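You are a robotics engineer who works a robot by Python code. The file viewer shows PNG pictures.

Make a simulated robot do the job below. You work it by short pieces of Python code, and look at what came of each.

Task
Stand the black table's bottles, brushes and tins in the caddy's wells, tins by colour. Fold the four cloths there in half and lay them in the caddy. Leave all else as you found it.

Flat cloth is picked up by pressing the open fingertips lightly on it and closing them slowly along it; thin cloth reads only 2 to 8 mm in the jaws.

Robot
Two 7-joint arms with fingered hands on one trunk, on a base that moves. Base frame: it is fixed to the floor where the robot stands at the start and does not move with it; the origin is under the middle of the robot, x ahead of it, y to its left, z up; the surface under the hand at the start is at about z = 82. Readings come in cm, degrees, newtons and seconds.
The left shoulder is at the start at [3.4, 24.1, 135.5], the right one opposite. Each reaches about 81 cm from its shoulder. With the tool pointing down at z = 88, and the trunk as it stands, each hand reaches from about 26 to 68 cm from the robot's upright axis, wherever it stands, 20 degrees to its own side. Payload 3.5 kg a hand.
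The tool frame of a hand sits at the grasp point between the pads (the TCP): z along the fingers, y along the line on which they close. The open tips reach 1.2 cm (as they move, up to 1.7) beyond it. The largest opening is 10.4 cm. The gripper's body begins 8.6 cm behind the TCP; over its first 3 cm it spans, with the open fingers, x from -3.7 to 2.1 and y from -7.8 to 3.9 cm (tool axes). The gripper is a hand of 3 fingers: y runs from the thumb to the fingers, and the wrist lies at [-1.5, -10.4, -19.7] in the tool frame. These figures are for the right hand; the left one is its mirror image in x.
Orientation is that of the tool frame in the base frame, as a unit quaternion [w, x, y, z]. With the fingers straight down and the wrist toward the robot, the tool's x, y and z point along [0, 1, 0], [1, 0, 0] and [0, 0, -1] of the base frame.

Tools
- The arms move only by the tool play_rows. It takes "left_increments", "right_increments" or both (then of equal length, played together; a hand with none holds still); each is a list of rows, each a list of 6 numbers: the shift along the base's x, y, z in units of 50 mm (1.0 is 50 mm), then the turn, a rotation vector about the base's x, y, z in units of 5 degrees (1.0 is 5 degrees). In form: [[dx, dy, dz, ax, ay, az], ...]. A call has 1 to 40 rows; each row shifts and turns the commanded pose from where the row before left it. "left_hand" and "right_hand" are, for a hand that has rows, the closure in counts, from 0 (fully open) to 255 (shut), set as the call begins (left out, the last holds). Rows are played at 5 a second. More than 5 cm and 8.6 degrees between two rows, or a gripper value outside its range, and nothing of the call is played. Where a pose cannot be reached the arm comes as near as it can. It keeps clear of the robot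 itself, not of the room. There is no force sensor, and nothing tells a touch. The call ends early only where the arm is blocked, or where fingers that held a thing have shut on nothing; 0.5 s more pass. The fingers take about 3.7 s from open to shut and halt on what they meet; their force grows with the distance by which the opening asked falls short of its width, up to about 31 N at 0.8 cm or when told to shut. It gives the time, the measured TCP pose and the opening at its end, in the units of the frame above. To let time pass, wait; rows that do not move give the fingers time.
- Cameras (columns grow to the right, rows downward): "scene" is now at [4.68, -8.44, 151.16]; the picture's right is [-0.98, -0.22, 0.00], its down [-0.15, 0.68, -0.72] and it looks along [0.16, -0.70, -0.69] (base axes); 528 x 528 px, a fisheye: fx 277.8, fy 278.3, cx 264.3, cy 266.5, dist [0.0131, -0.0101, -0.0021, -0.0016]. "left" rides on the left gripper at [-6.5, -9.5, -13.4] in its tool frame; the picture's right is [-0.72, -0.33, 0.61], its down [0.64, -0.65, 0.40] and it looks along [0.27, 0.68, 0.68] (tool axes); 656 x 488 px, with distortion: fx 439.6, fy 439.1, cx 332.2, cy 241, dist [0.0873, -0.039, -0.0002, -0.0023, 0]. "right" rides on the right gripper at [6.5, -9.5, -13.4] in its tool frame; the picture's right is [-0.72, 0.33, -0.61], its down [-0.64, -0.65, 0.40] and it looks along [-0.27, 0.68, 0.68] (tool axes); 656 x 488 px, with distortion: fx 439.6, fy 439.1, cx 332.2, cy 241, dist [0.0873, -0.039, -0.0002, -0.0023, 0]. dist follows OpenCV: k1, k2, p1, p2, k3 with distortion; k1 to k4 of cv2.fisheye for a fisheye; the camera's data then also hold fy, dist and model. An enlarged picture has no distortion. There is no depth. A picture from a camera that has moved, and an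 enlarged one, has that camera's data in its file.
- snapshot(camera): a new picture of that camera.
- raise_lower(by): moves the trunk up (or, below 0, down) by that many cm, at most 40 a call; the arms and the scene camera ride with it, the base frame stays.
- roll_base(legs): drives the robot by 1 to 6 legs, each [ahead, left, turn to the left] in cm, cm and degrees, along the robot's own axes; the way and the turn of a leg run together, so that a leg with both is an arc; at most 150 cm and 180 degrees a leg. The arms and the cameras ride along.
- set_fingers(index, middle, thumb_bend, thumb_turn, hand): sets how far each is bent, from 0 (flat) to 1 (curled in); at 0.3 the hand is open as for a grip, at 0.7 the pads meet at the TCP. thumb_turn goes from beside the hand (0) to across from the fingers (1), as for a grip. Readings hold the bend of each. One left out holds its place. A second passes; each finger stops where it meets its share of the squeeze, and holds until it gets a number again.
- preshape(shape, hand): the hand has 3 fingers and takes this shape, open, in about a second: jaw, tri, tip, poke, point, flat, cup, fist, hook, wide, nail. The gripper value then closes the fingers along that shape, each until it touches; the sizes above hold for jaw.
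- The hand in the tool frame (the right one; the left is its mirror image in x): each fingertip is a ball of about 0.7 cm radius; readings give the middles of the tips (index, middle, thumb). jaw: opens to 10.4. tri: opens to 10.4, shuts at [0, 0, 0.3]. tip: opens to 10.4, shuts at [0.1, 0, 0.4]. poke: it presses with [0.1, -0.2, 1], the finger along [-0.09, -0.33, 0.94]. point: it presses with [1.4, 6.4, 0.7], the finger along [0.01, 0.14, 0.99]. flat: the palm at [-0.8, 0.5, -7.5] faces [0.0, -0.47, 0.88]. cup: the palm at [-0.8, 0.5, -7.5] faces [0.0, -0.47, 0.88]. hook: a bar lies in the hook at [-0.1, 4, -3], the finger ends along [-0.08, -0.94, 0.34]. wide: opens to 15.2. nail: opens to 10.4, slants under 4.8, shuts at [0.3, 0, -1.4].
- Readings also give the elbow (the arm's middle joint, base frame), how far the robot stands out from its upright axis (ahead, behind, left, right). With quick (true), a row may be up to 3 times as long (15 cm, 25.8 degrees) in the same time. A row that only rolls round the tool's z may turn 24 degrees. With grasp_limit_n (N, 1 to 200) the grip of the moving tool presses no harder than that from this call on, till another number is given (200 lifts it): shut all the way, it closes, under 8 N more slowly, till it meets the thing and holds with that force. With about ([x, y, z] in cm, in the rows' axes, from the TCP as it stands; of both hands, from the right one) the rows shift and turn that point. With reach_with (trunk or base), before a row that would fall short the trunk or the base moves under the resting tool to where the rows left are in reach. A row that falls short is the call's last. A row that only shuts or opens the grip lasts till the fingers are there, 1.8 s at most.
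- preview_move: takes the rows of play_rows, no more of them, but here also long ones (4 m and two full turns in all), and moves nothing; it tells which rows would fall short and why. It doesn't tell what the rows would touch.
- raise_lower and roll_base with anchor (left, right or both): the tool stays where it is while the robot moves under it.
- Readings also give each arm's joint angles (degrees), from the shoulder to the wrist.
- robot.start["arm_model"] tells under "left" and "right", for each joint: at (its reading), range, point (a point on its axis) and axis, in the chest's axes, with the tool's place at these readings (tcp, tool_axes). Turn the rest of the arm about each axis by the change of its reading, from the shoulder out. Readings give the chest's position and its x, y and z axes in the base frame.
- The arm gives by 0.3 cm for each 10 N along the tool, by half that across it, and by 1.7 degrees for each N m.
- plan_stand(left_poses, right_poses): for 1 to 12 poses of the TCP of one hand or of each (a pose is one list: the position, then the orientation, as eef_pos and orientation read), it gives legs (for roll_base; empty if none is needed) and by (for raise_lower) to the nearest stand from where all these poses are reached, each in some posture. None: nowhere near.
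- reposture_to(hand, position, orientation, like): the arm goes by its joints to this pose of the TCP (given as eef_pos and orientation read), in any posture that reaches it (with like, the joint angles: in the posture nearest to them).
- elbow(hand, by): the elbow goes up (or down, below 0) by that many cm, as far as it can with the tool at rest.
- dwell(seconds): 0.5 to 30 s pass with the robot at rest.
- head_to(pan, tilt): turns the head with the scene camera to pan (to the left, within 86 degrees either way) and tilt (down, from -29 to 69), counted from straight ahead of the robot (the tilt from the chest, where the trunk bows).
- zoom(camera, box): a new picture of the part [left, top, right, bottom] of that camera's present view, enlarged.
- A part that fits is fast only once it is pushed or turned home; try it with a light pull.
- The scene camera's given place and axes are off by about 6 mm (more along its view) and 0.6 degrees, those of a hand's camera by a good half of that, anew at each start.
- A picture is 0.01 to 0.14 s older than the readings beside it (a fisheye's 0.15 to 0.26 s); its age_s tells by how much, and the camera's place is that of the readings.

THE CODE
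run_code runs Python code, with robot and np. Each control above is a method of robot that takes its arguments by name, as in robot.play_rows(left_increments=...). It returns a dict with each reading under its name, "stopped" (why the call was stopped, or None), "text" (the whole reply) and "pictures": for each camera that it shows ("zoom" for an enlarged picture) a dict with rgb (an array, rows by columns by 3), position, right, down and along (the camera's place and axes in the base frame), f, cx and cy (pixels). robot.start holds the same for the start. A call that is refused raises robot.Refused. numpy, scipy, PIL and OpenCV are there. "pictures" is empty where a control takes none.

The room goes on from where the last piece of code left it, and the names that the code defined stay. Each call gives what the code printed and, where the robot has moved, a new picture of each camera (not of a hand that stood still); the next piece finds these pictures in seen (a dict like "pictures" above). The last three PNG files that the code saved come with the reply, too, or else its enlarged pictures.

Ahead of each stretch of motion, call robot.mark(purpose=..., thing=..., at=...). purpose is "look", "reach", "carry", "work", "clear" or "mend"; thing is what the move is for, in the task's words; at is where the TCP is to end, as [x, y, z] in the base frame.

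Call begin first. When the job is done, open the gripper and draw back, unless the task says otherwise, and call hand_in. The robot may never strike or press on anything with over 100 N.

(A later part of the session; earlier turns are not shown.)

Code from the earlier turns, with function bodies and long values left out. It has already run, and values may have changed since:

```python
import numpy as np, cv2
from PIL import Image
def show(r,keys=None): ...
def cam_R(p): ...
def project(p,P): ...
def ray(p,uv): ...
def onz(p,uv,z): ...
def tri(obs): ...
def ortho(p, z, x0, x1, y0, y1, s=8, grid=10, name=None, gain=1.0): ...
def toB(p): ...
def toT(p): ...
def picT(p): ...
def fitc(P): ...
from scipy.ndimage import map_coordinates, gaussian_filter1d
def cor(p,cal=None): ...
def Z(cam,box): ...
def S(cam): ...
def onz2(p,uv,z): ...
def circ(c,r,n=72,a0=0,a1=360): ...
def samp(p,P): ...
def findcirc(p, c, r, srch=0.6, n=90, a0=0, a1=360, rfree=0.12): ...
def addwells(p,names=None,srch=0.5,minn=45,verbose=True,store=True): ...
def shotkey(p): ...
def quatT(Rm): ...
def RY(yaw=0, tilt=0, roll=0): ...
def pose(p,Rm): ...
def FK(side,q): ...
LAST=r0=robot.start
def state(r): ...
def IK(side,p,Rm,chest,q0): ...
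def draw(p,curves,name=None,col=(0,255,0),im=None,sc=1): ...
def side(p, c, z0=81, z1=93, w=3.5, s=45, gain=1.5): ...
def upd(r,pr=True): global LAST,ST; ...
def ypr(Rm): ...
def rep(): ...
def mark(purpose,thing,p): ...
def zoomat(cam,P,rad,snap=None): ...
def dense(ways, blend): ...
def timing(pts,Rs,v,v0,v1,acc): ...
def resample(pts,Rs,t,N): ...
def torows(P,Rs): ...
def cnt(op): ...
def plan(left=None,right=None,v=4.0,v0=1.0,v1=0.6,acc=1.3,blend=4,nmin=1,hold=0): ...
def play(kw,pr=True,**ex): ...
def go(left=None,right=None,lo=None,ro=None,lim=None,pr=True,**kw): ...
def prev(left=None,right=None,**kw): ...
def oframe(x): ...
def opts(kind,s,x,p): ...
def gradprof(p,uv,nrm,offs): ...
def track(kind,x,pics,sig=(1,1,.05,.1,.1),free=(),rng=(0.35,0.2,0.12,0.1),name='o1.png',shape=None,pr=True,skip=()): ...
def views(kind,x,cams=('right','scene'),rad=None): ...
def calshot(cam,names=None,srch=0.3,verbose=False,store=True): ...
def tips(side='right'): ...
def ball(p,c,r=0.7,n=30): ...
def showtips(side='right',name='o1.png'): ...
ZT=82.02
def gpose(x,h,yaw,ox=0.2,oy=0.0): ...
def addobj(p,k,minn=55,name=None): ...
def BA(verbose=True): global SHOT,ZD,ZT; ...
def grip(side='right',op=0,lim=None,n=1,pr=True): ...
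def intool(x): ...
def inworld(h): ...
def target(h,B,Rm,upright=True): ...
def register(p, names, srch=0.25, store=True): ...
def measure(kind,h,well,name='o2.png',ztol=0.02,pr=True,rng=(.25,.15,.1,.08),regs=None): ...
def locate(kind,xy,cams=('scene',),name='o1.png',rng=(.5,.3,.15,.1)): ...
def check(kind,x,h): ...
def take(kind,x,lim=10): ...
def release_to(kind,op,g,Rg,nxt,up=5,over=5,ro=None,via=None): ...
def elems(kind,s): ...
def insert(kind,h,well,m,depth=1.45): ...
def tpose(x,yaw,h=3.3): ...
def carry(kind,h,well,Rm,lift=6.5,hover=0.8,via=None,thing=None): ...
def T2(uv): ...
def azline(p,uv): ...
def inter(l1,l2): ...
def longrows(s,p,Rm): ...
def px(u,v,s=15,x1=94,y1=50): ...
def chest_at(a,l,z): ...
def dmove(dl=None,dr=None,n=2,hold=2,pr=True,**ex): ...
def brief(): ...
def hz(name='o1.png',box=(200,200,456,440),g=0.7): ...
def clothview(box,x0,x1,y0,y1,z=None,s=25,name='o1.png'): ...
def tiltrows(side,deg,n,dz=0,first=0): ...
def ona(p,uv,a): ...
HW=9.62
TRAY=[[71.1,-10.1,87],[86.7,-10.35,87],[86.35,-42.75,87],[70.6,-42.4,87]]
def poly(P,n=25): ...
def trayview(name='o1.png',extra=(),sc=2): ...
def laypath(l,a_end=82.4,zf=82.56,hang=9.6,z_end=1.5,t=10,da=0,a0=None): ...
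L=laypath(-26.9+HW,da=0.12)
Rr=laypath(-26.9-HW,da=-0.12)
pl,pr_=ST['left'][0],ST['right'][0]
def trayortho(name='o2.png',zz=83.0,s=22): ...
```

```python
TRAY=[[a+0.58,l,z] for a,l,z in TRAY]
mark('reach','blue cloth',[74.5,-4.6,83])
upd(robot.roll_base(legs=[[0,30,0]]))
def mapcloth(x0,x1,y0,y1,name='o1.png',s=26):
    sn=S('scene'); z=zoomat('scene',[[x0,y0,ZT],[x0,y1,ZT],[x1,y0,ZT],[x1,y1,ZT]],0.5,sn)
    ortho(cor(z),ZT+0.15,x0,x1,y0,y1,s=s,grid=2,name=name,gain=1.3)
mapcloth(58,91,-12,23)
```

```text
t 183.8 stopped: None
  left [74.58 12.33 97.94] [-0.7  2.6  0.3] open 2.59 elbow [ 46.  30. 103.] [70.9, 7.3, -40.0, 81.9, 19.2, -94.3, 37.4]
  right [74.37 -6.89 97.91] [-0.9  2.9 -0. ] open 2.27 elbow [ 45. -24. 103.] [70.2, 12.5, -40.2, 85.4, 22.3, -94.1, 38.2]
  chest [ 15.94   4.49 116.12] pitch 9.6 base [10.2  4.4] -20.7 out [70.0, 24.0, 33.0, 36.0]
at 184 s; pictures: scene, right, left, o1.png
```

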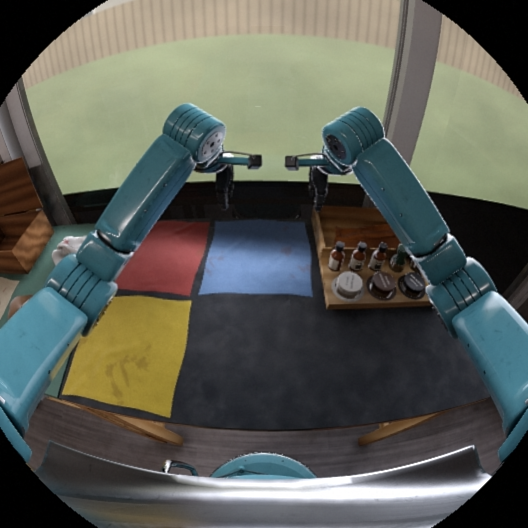

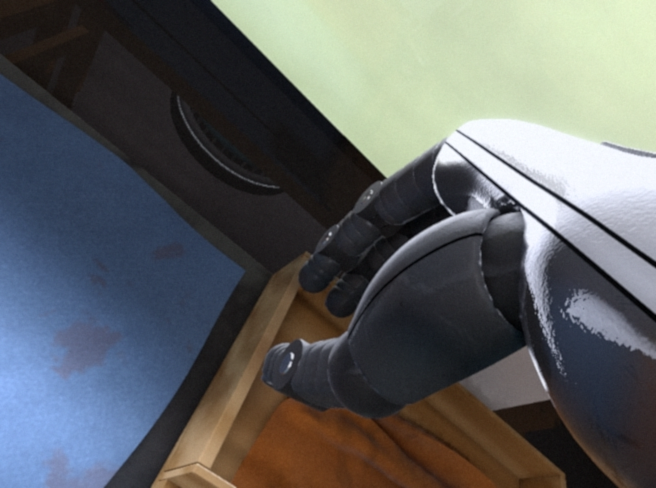

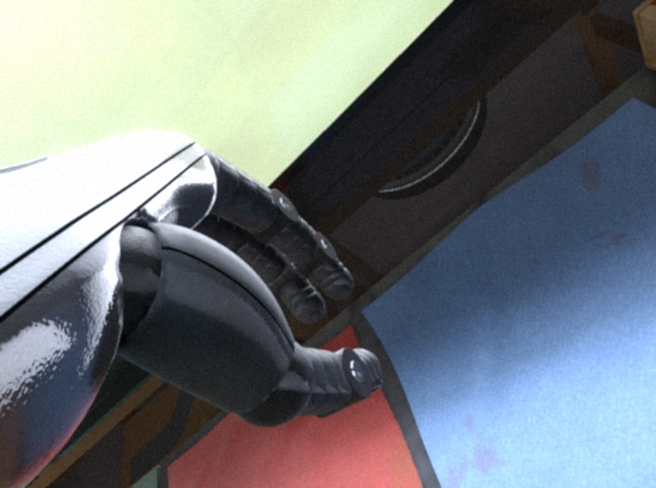

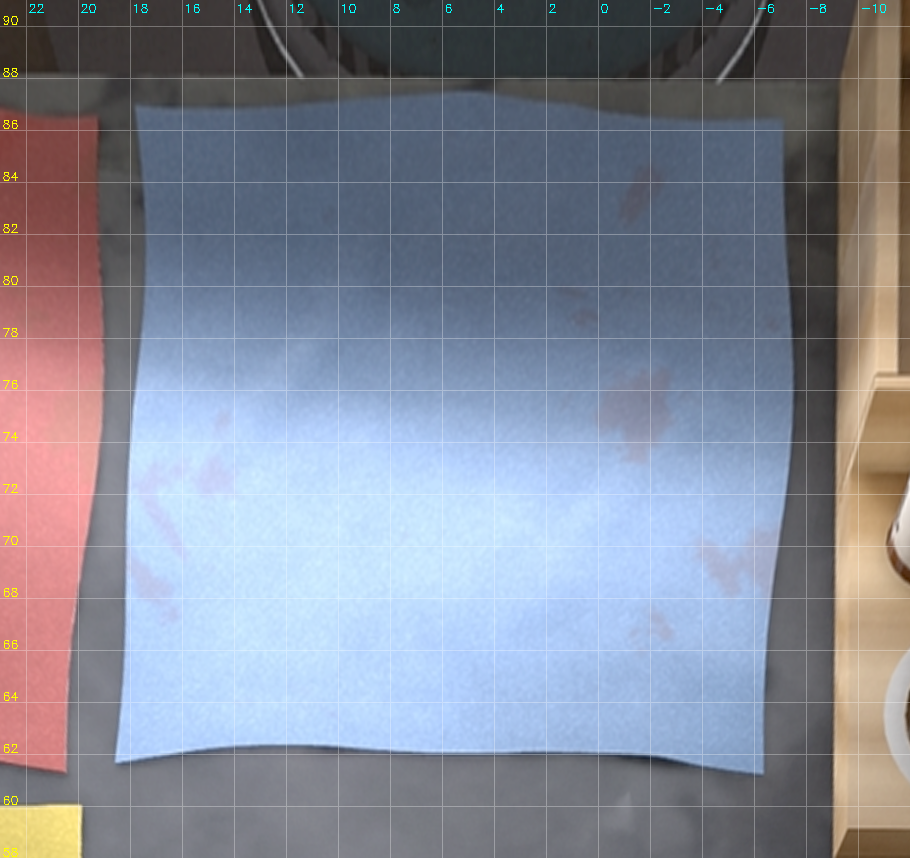

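```python
def setdown(PL,PR,yaw,op=4.3,tl=1.3,tr=0.9,via=None,zp=82.95):
    L=(via[0] if via else [])+[(np.r_[PL,88],RY(yaw,tl)),np.r_[PL,83.9]]; Rr=(via[1] if via else [])+[(np.r_[PR,88],RY(yaw,tr)),np.r_[PR,83.9]]
    kw=plan(L,Rr,v=3,v0=.8,v1=.4,blend=3); t=robot.preview_move(**kw)['text']
    if 'short' in t: print(t); return
    play(kw,pr=False,left_hand=cnt(op),right_hand=cnt(op)); brief()
    go([(np.r_[PL,zp],RY(yaw,tl))],[(np.r_[PR,zp],RY(yaw,tr))],v=.4,v0=.4,v1=.25,hold=2,pr=False); brief()
    print('elbows',np.round(toT(LAST['left_elbow'])),np.round(toT(LAST['right_elbow'])))
PL=np.array([74.9,15.1]); PR=np.array([74.45,-4.5])
setdown(PL,PR,-1.3)
hz('o2.png',box=(180,170,460,470),g=0.6)
```

```text
left [74.9  15.1  83.91] [-1.3  1.3  0.1] open 4.17 [[-0.64, 2.81, 0.41], [1.08, 2.72, 0.34], [0.06, -2.94, 0.25]] [0.54, 0.54, 0.55, 1.0]
right [74.45 -4.6  83.95] [-1.1  1.  -0.1] open 3.92 [[0.58, 2.89, 0.35], [-1.03, 2.87, 0.36], [0.01, -3.06, 0.46]] [0.53, 0.53, 0.55, 1.0]
t 186.3 None
left [74.92 15.09 83.27] [-1.3  1.3  0.1] open 4.3 [[-0.64, 2.81, 0.41], [1.08, 2.72, 0.34], [0.14, -2.88, 0.29]] [0.54, 0.54, 0.53, 1.0]
right [74.49 -4.46 83.22] [-1.1  1.   0. ] open 4.3 [[0.58, 2.89, 0.35], [-1.03, 2.87, 0.36], [-0.02, -2.97, 0.3]] [0.53, 0.53, 0.52, 1.0]
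t 187.5 None
elbows [42. 33. 98.] [ 42. -22.  98.]
at 188 s; pictures: scene, right, left, o2.png
```

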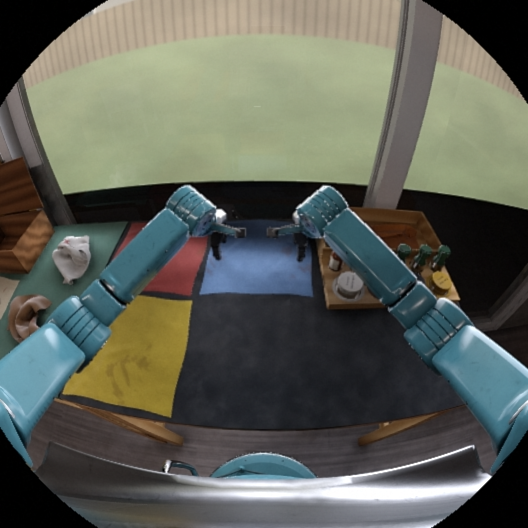

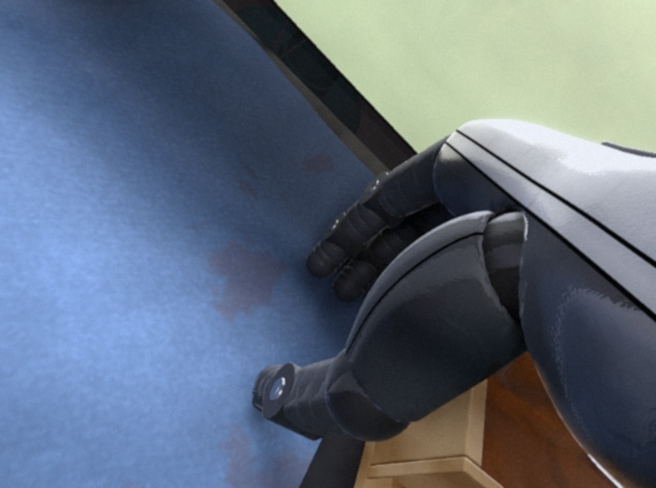

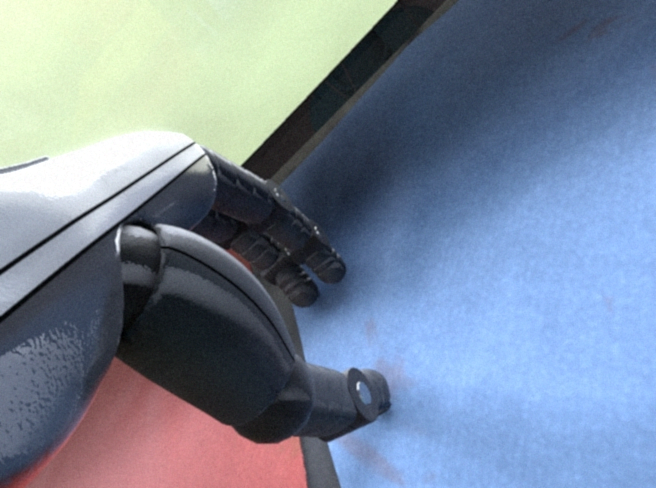

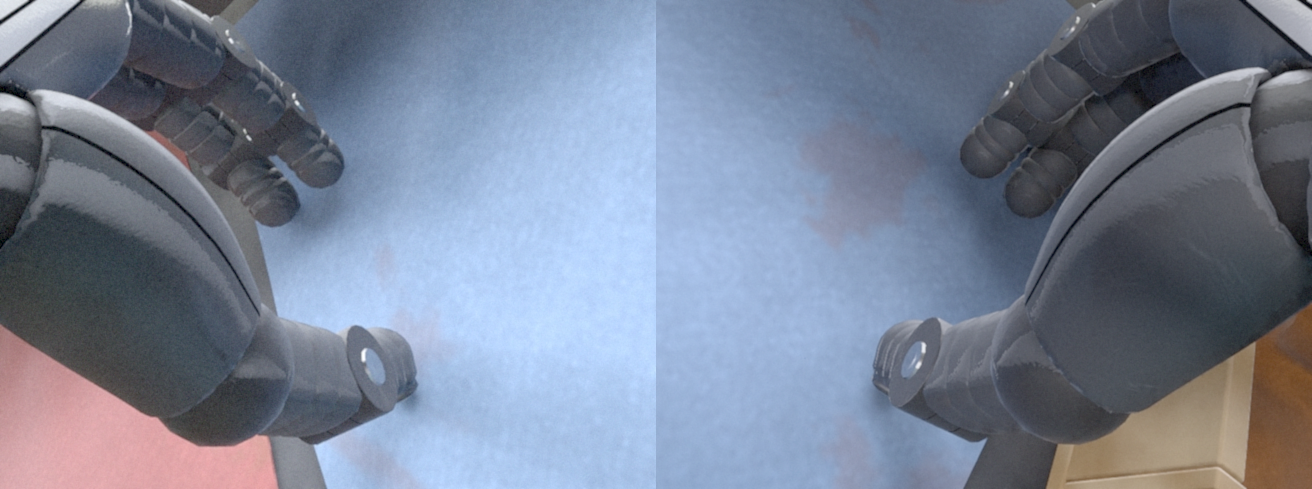

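```python
def pinch(thing,dt=0.6):
    mark('work',thing,ST['right'][0])
    play({'left_increments':tiltrows('left',dt,8)+[[0.]*6]*2,'right_increments':tiltrows('right',dt,8)+[[0.]*6]*2},pr=False,left_hand=255,right_hand=255,grasp_limit_n=12); brief()
pinch('blue cloth')
mapcloth(58,91,-12,23); hz('o2.png',box=(180,170,460,470),g=0.6)
```

```text
left [74.82 15.02 83.22] [-1.5  1.9 -0. ] open 0.0 [[-0.59, -0.28, 0.25], [1.06, -0.38, 0.21], [-0.11, -1.13, 0.14]] [0.72, 0.73, 0.66, 1.0]
right [74.43 -4.49 83.11] [-1.6  1.3  0.1] open 0.0 [[0.66, -0.34, 0.2], [-1.03, -0.48, 0.14], [-0.02, -1.16, 0.1]] [0.72, 0.73, 0.64, 1.0]
t 190.0 None
at 190 s; pictures: scene, right, left, o1.png, o2.png
```

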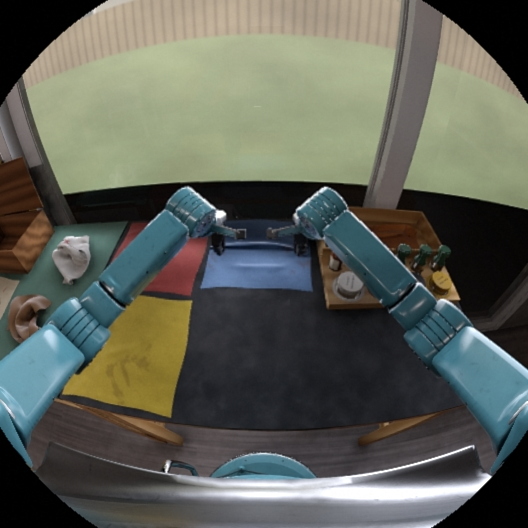

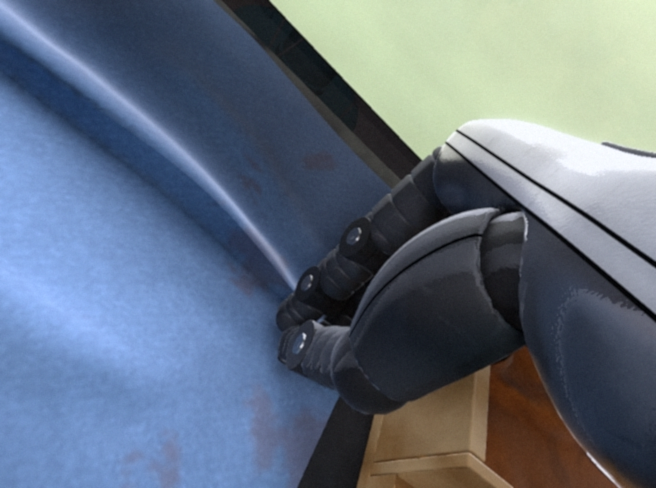

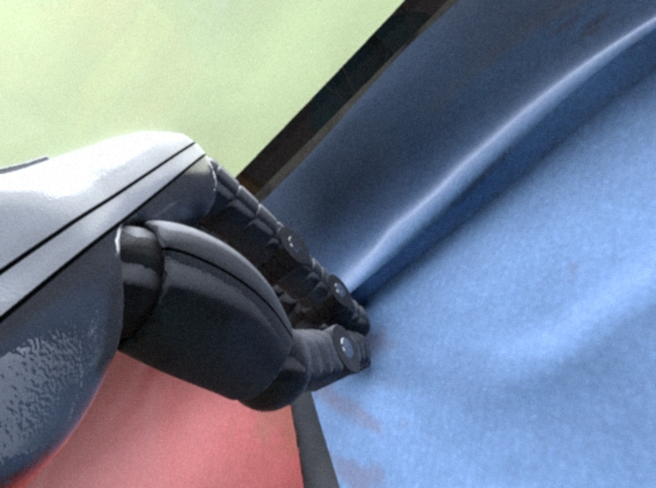

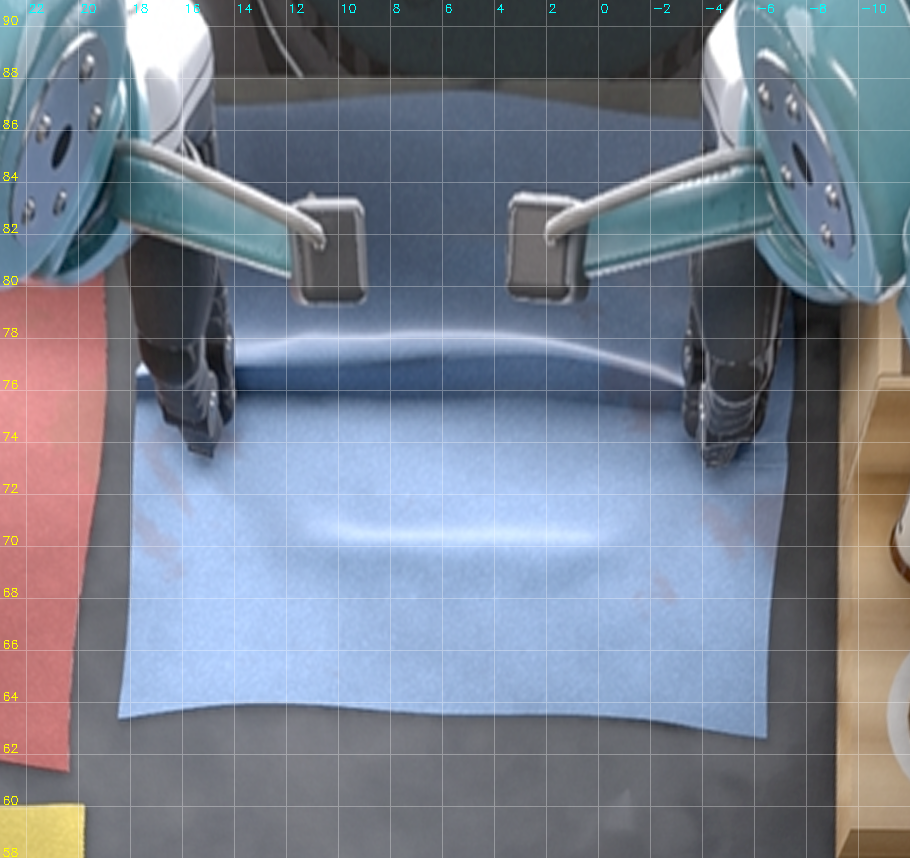

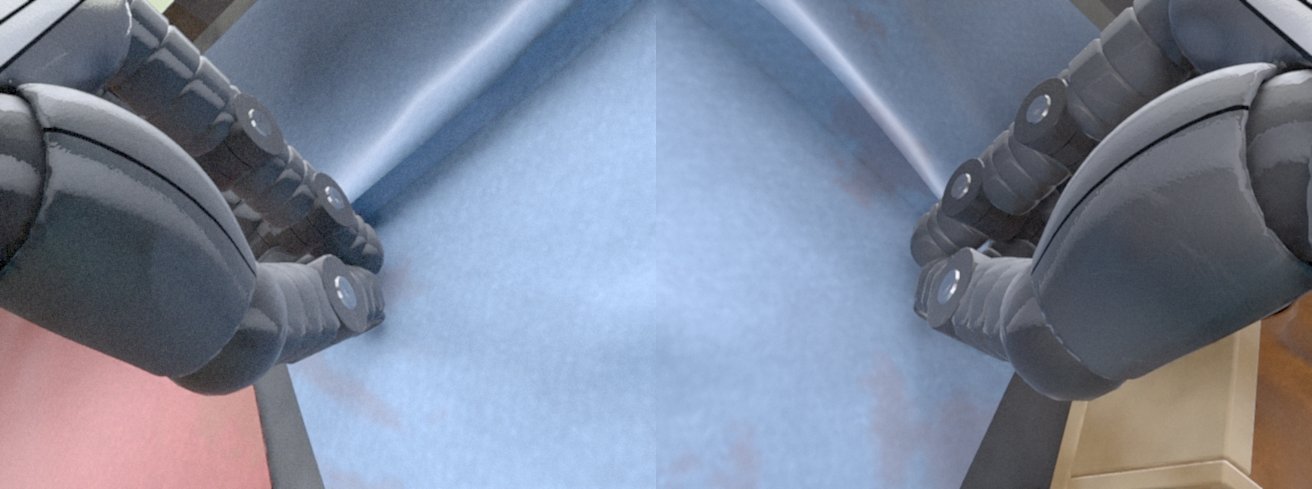

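```python
PL=np.array([75.45,15.1]); PR=np.array([74.95,-4.5])
mark('mend','blue cloth',np.r_[PR,83])
dmove([0,0,2.4],[0,0,2.4],n=2,hold=0,pr=False)
go([(np.r_[PL,85.2],RY(-1.3,0.45))],[(np.r_[PR,85.2],RY(-1.3,0.25))],v=.5,nmin=7,lo=4.0,ro=4.0,pr=False); brief()
go([(np.r_[PL,82.88],RY(-1.3,0.45))],[(np.r_[PR,82.85],RY(-1.3,0.25))],v=.7,v0=.5,v1=.25,hold=2,pr=False); brief()
mapcloth(58,91,-12,23); hz('o2.png',box=(180,170,460,470),g=0.6)
```

```text
left [75.41 15.06 85.21] [-1.4  0.3 -0.1] open 4.06 [[-0.6, 2.69, 0.39], [1.02, 2.69, 0.37], [-0.03, -2.85, 0.29]] [0.54, 0.55, 0.54, 1.0]
right [74.93 -4.44 85.09] [-1.1  0.2  0. ] open 3.88 [[0.55, 2.7, 0.32], [-1.12, 2.65, 0.45], [0.04, -2.7, 0.33]] [0.54, 0.55, 0.55, 1.0]
t 192.8 None
left [75.46 15.09 83.23] [-1.4  0.5 -0.1] open 4.09 [[-0.6, 2.69, 0.39], [1.02, 2.69, 0.37], [-0.03, -2.85, 0.29]] [0.54, 0.55, 0.54, 1.0]
right [74.94 -4.44 83.21] [-1.4  0.5  0.2] open 3.95 [[0.55, 2.7, 0.32], [-1.12, 2.65, 0.45], [-0.07, -2.82, 0.3]] [0.54, 0.55, 0.54, 1.0]
t 194.2 None
at 194 s; pictures: scene, right, left, o1.png, o2.png
```

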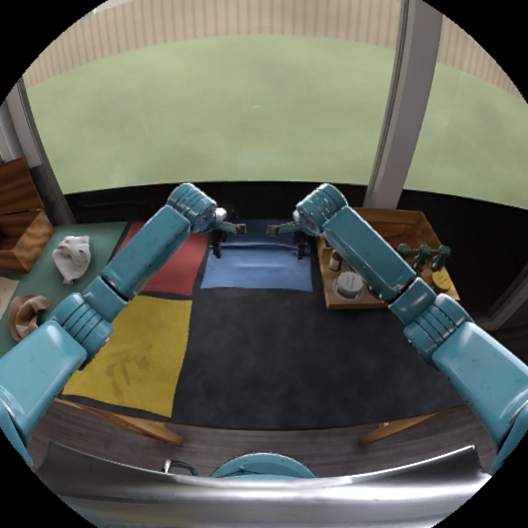

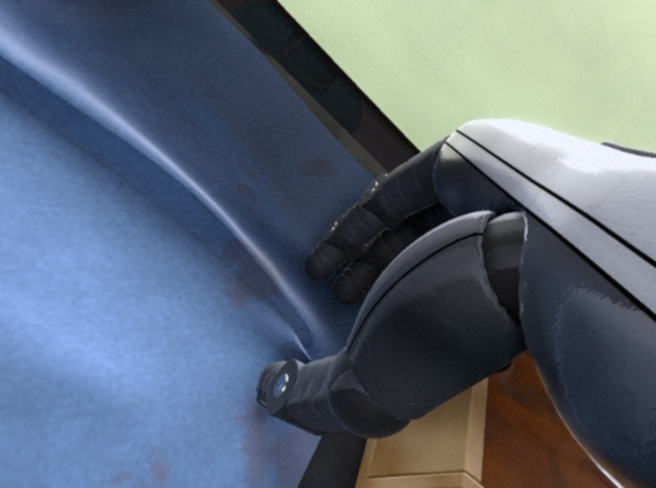

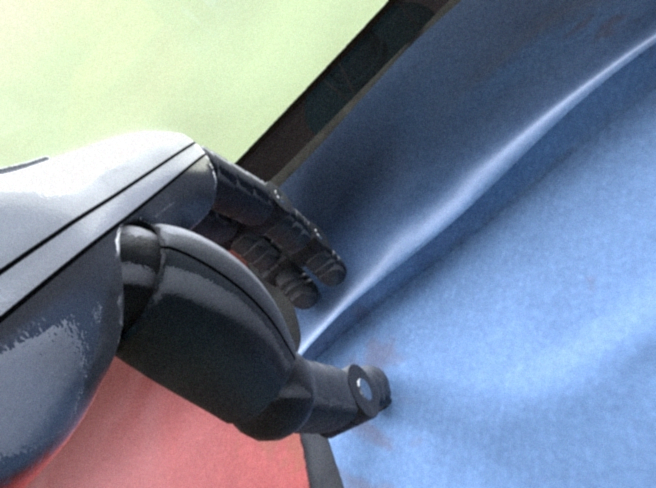

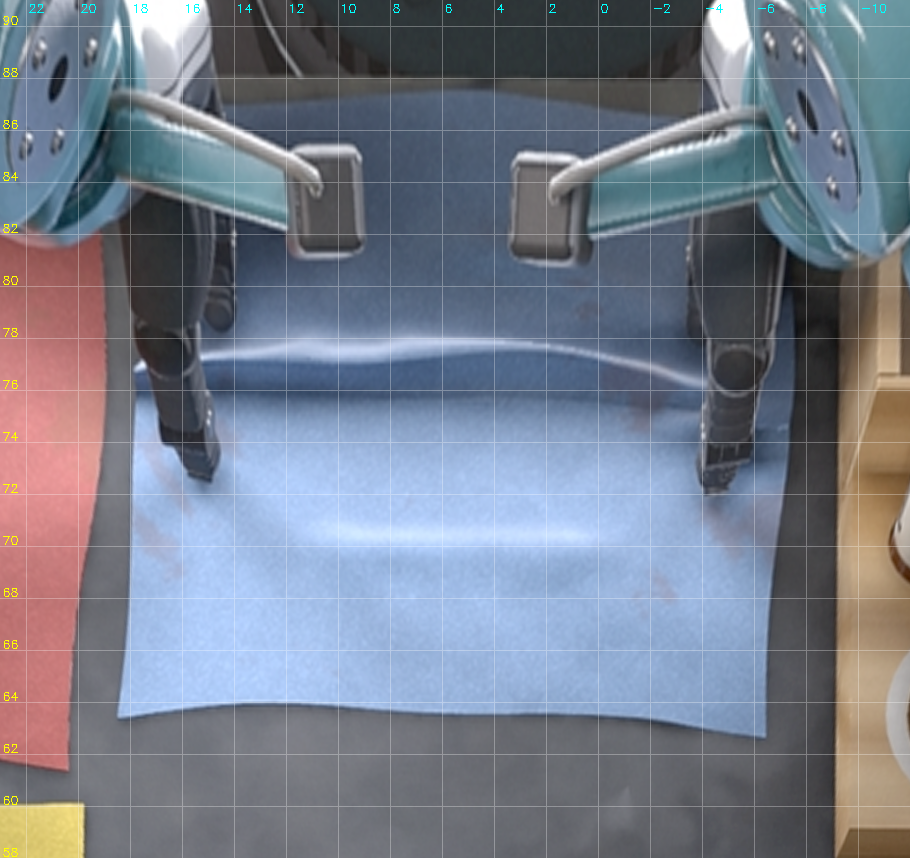

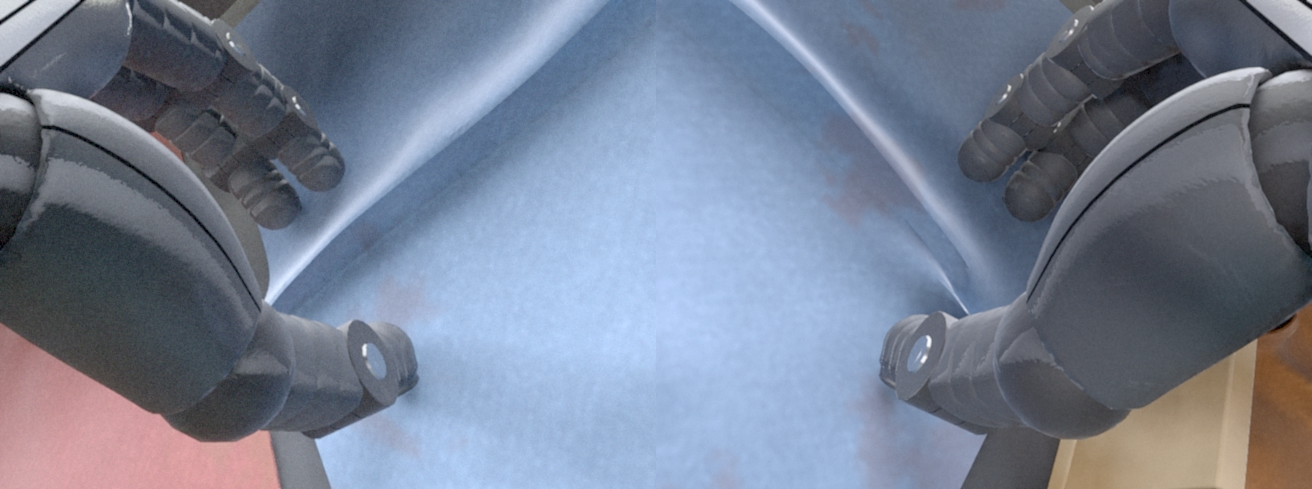

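```python
mark('work','blue cloth',ST['right'][0])
def hems(PL,PR,rngn,rngf,col):
    # where the near and far hems lie, a little inside each hand, in the hand cameras and the head camera
    sn=S('scene'); out={}
    z=cor(zoomat('scene',[[rngn[0],PR[1]-3,ZT],[rngn[0],PL[1]+3,ZT],[rngf[1],PR[1]-3,ZT],[rngf[1],PL[1]+3,ZT]],0.5,sn))
    cams={'left':cor(S('left')),'right':cor(S('right'))}
    for s,l,sg in (('left',PL[1],-1),('right',PR[1],1)):
        res=[]
        for p,(a0,a1),dl in ((z,rngn,0),(cams[s],rngf,2.0*sg)):
            aa=np.arange(a0,a1,0.04); v=0
            for d in (-.4,-.2,0,.2,.4): v=v+samp(p,np.c_[aa,np.full(len(aa),l+dl+d),np.full(len(aa),ZT+.15)])[0]/5
            ch=(v/v.sum(1,keepdims=True))@np.array(col,float); g=gaussian_filter1d(ch,3,order=1)
            res.append(round(float(aa[g.argmax() if p is z else g.argmin()]),2))
        out[s]=res
    print('hems',out); return out
hems(PL,PR,(60.8,69),(80,87.6),(-1,0,1))
play({'left_increments':[[0.]*6]*2,'right_increments':[[0.]*6]*2},pr=False,left_hand=cnt(2.3),right_hand=cnt(2.3),grasp_limit_n=12); brief()
hems(PL,PR,(60.8,69),(80,87.6),(-1,0,1))
hz('o2.png',box=(180,170,460,470),g=0.6)
```

```text
hems {'left': [63.68, 87.08], 'right': [62.8, 86.48]}
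left [75.53 15.06 83.11] [-1.4  0.8 -0.1] open 1.68 [[-0.63, 0.78, 0.19], [1.1, 1.38, 0.31], [-0.06, -1.07, 0.05]] [0.7, 0.65, 0.63, 1.0]
right [74.98 -4.48 83.06] [-1.3  0.6  0.1] open 1.65 [[0.61, 0.73, 0.23], [-1.05, 1.17, 0.25], [0.17, -1.24, 0.07]] [0.7, 0.67, 0.63, 1.0]
t 196.0 None
hems {'left': [65.68, 86.32], 'right': [64.32, 85.88]}
at 196 s; pictures: scene, right, left, o2.png
```

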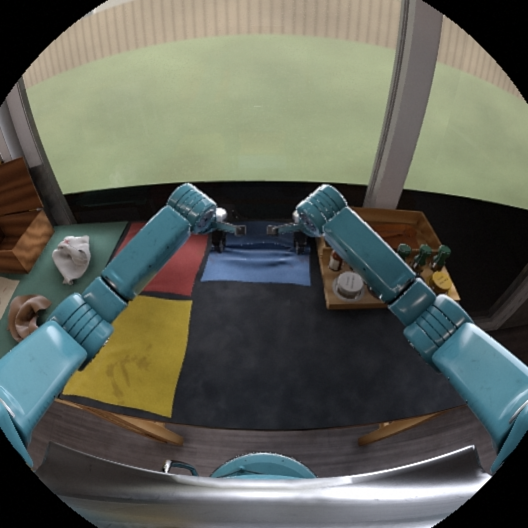

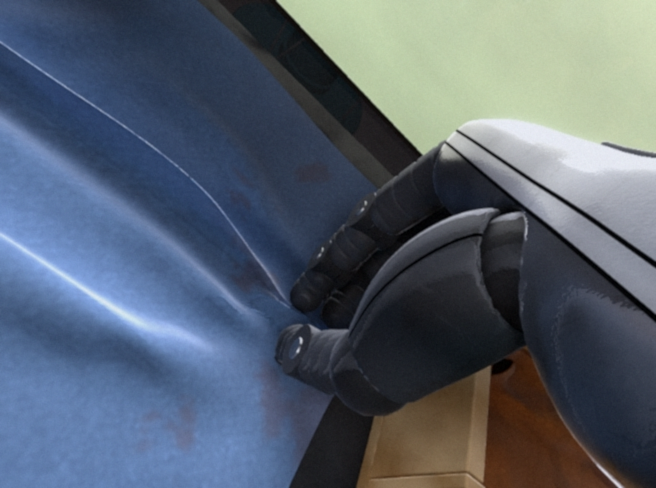

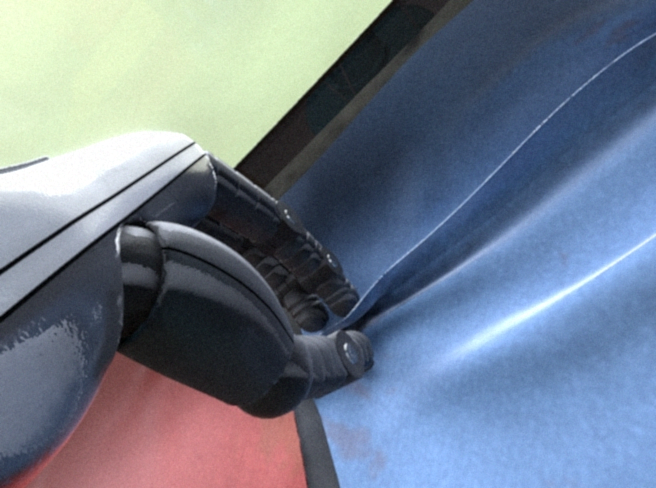

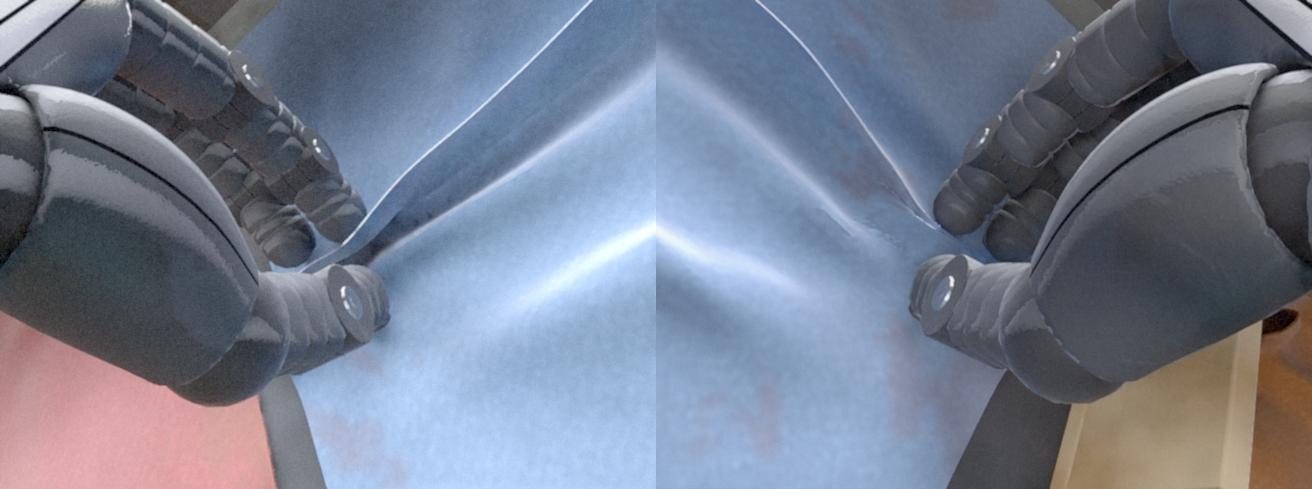

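```python
play({'left_increments':[[0.]*6]*2,'right_increments':[[0.]*6]*2},pr=False,left_hand=255,right_hand=255,grasp_limit_n=12); brief()
hems(PL,PR,(60.8,69),(80,87.6),(-1,0,1))
hz('o1.png',box=(220,230,420,410),g=0.6)
dmove([0,0,2.2],[0,0,2.2],n=3,hold=1,left_hand=255,right_hand=255,grasp_limit_n=12)
hz('o2.png',box=(180,170,460,470),g=0.6)
```

```text
left [75.51 15.03 83.11] [-1.4  0.7 -0.2] open 0.98 [[-0.52, 0.59, 0.23], [1.14, 0.74, 0.17], [-0.1, -0.62, 0.08]] [0.71, 0.7, 0.66, 1.0]
right [75.01 -4.49 83.08] [-1.4  0.7  0.2] open 0.8 [[0.59, 0.63, 0.28], [-1.05, 0.53, 0.21], [-0.09, -0.79, 0.1]] [0.71, 0.71, 0.66, 1.0]
t 197.5 None
hems {'left': [66.24, 85.92], 'right': [64.4, 85.48]}
left [75.44 15.15 85.14] [-1.4  0.5 -0.1] open 0.32 [[-0.64, 0.57, 0.43], [1.09, 0.46, 0.2], [-0.09, -0.8, 0.18]] [0.7, 0.71, 0.68, 1.0]
right [74.98 -4.52 85.07] [-1.4  0.5  0.1] open 0.32 [[0.64, 0.48, 0.29], [-1.11, 0.41, 0.17], [0.01, -0.85, 0.25]] [0.71, 0.71, 0.68, 1.0]
t 199.6 None
at 200 s; pictures: scene, right, left, o1.png, o2.png
```

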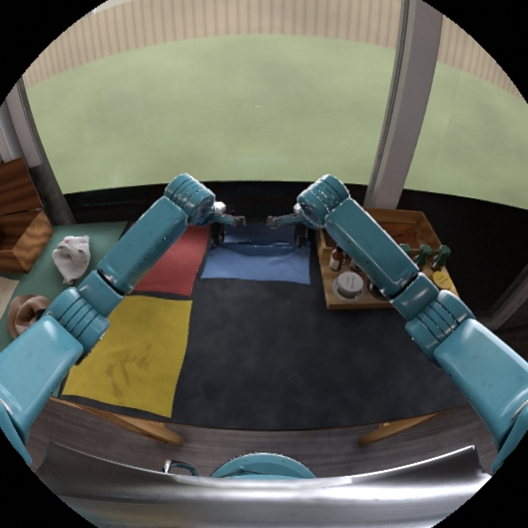

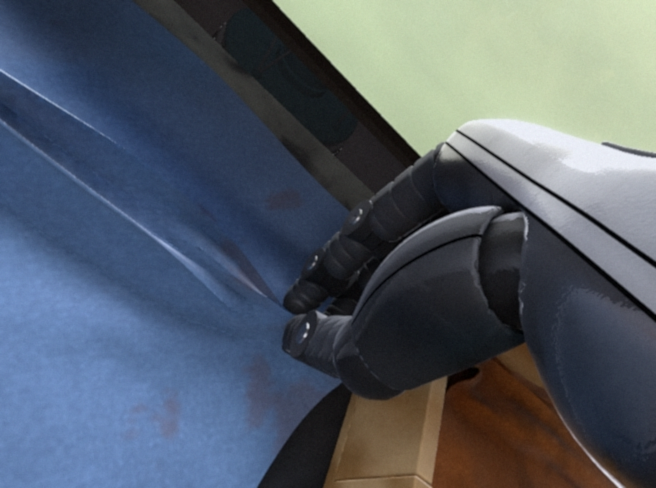

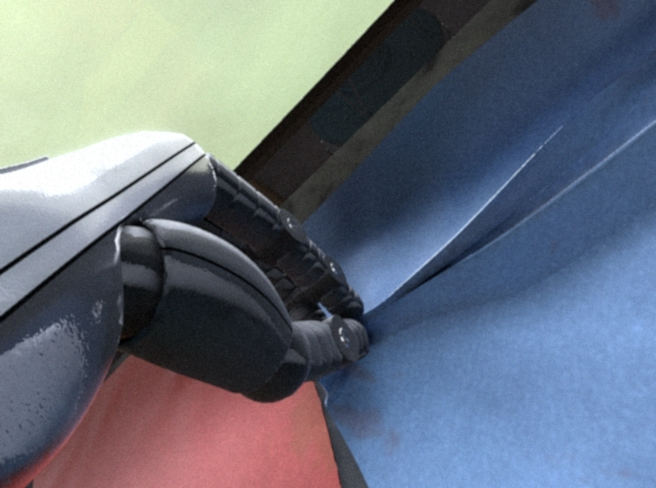

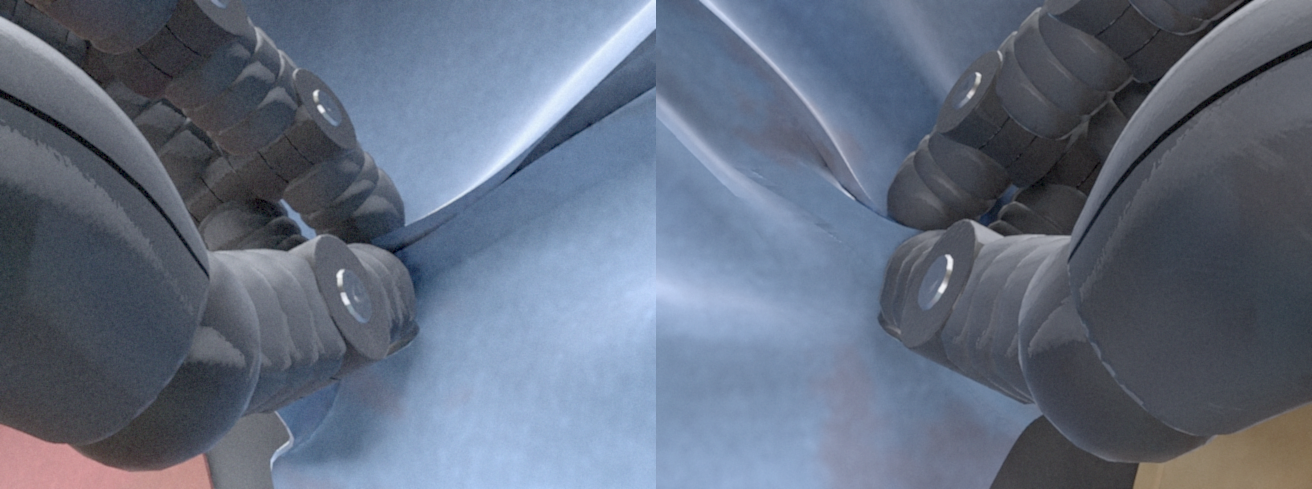

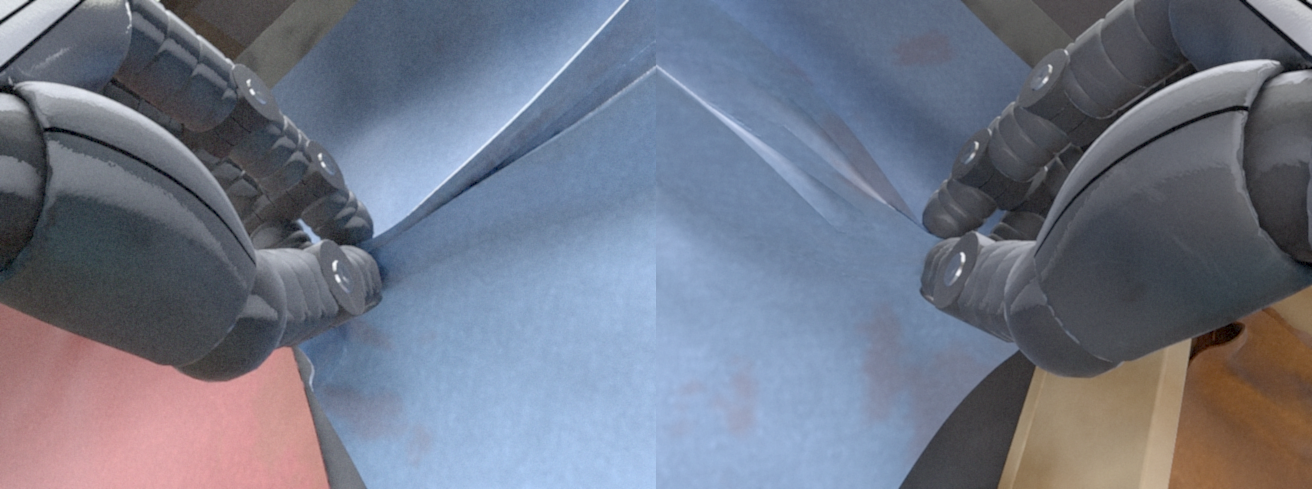

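```python
HW=9.85
pl,pr_=ST['left'][0],ST['right'][0]; lc=(pl[1]+pr_[1])/2
L=[(pl+[0,0,8],RY(-1.3,3)),(np.array([74.6,lc+HW,103.5]),RY(-0.7,10))]; Rr=[(pr_+[0,0,8],RY(-1.3,3)),(np.array([74.35,lc-HW,103.5]),RY(-0.7,10))]
kw=plan(L,Rr,v=2.0,v0=.7,v1=.6); t=robot.preview_move(**kw)['text']; print(t.split('\n')[0])
if 'short' not in t:
    mark('work','blue cloth',Rr[-1][0])
    play(kw,left_hand=255,right_hand=255)
    if min(LAST['left_opening'],LAST['right_opening'])>0.1:
        mark('carry','blue cloth',[82,-36.5,84.5])
        upd(robot.roll_base(legs=[[0,-26.7-lc,0]]))
        z=trayview()
```

```text
every row is in reach
t 202.2 stopped: None
  left [ 74.63  15.17 103.42] [-0.6  9.7 -0.1] open 0.32 elbow [ 46.  34. 105.] [74.0, 14.0, -40.6, 90.7, 22.3, -95.0, 39.4]
  right [ 74.36  -4.47 103.52] [-0.5  9.9  0. ] open 0.32 elbow [ 46. -24. 106.] [75.8, 12.0, -43.9, 89.4, 21.7, -95.5, 42.9]
  chest [ 15.93   4.5  116.17] pitch 9.5 base [10.2  4.5] -20.7 out [69.0, 24.0, 37.0, 36.0]
t 204.8 stopped: None
  left [ 74.5  -17.12 103.42] [-0.8 10.2 -0.2] open 0.32 elbow [ 46.   2. 105.] [73.7, 14.1, -40.8, 91.1, 21.9, -94.7, 39.6]
  right [ 74.12 -36.74 103.52] [-0.7  9.9  0. ] open 0.32 elbow [ 46. -56. 106.] [75.7, 12.0, -43.9, 89.5, 21.7, -95.5, 42.9]
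  chest [ 15.75 -27.55 116.18] pitch 9.5 base [  9.9 -27.4] -20.8 out [69.0, 24.0, 37.0, 36.0]
at 205 s; pictures: scene, right, left, o1.png
```

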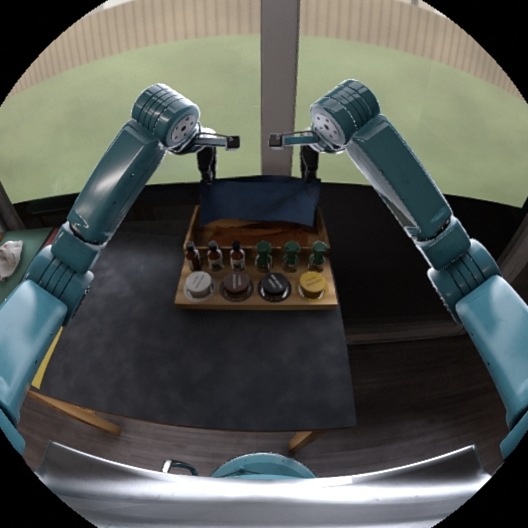

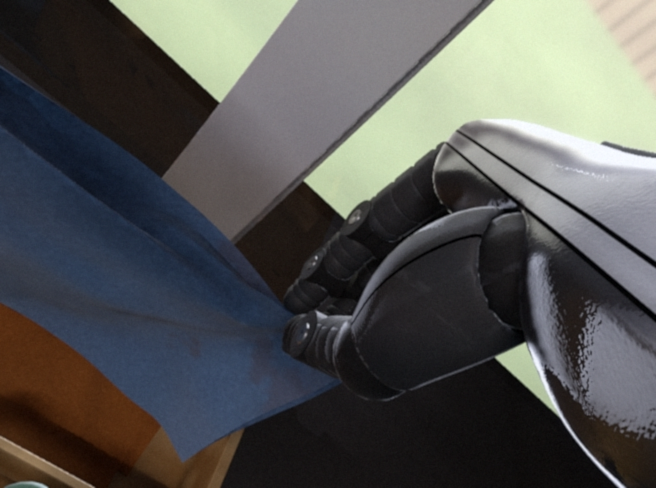

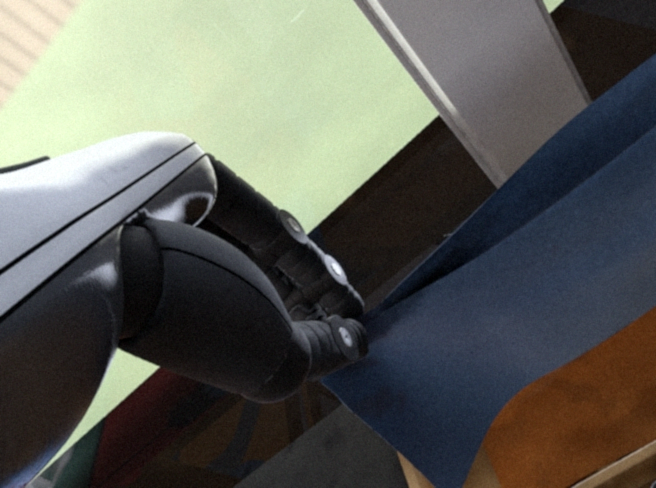

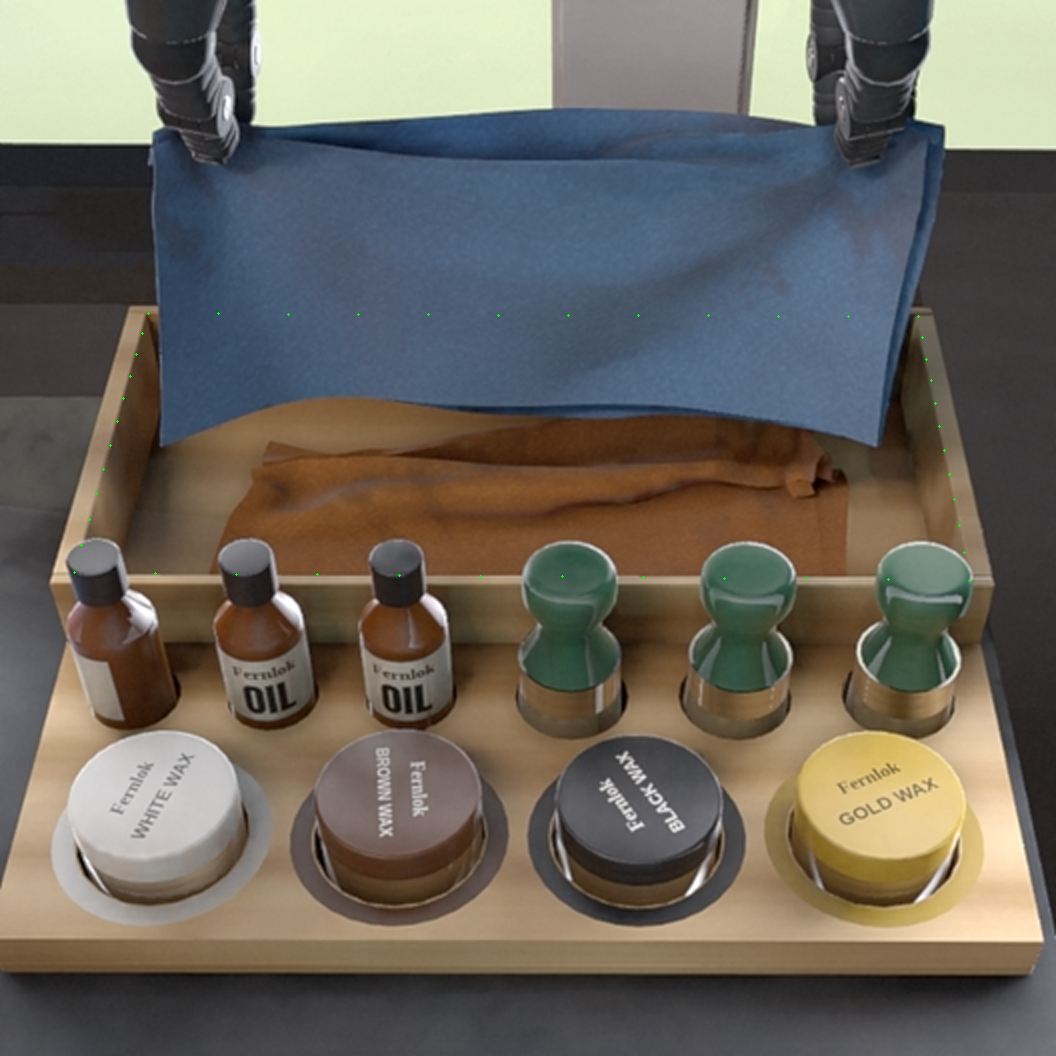

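```python
def lay(lc,HW,zf,zend,a_end,hang=10.6,a0=74.3):
    def path(l,da):
        Rm=RY(-0.7,10)
        return [(np.array([a+da,l,z]),Rm) for a,z in ((a0,zf+hang+3.0),(a0+0.8,zf+hang+1.1),(a0+3.2,zf+hang-0.5),(a_end-2.5,zf+hang*0.70),(a_end-0.5,zend+1.9),(a_end,zend))]
    kw=plan(path(lc+HW,0.12),path(lc-HW,-0.12),v=1.25,v0=.7,v1=.4,blend=1.5,hold=2); t=robot.preview_move(**kw)['text']
    if 'short' in t: print(t); return
    play(kw,left_hand=255,right_hand=255)
lay(-26.7,HW,83.0,85.2,82.7)
z=trayview(); hz('o2.png',box=(120,140,460,470),g=0.55)
```

```text
t 209.8 stopped: None
  left [ 82.77 -16.9   85.22] [-0.8 10.2 -0.2] open 0.32 elbow [ 44.  -2. 101.] [66.3, 6.7, -44.7, 55.4, 13.7, -58.1, 36.4]
  right [ 82.56 -36.49  85.19] [-0.7  9.9  0. ] open 0.32 elbow [ 44. -51. 102.] [68.5, 3.3, -48.2, 51.7, 13.0, -58.1, 40.6]
  chest [ 15.75 -27.58 116.18] pitch 9.5 base [  9.9 -27.4] -20.8 out [77.0, 24.0, 33.0, 31.0]
at 210 s; pictures: scene, right, left, o1.png, o2.png
```

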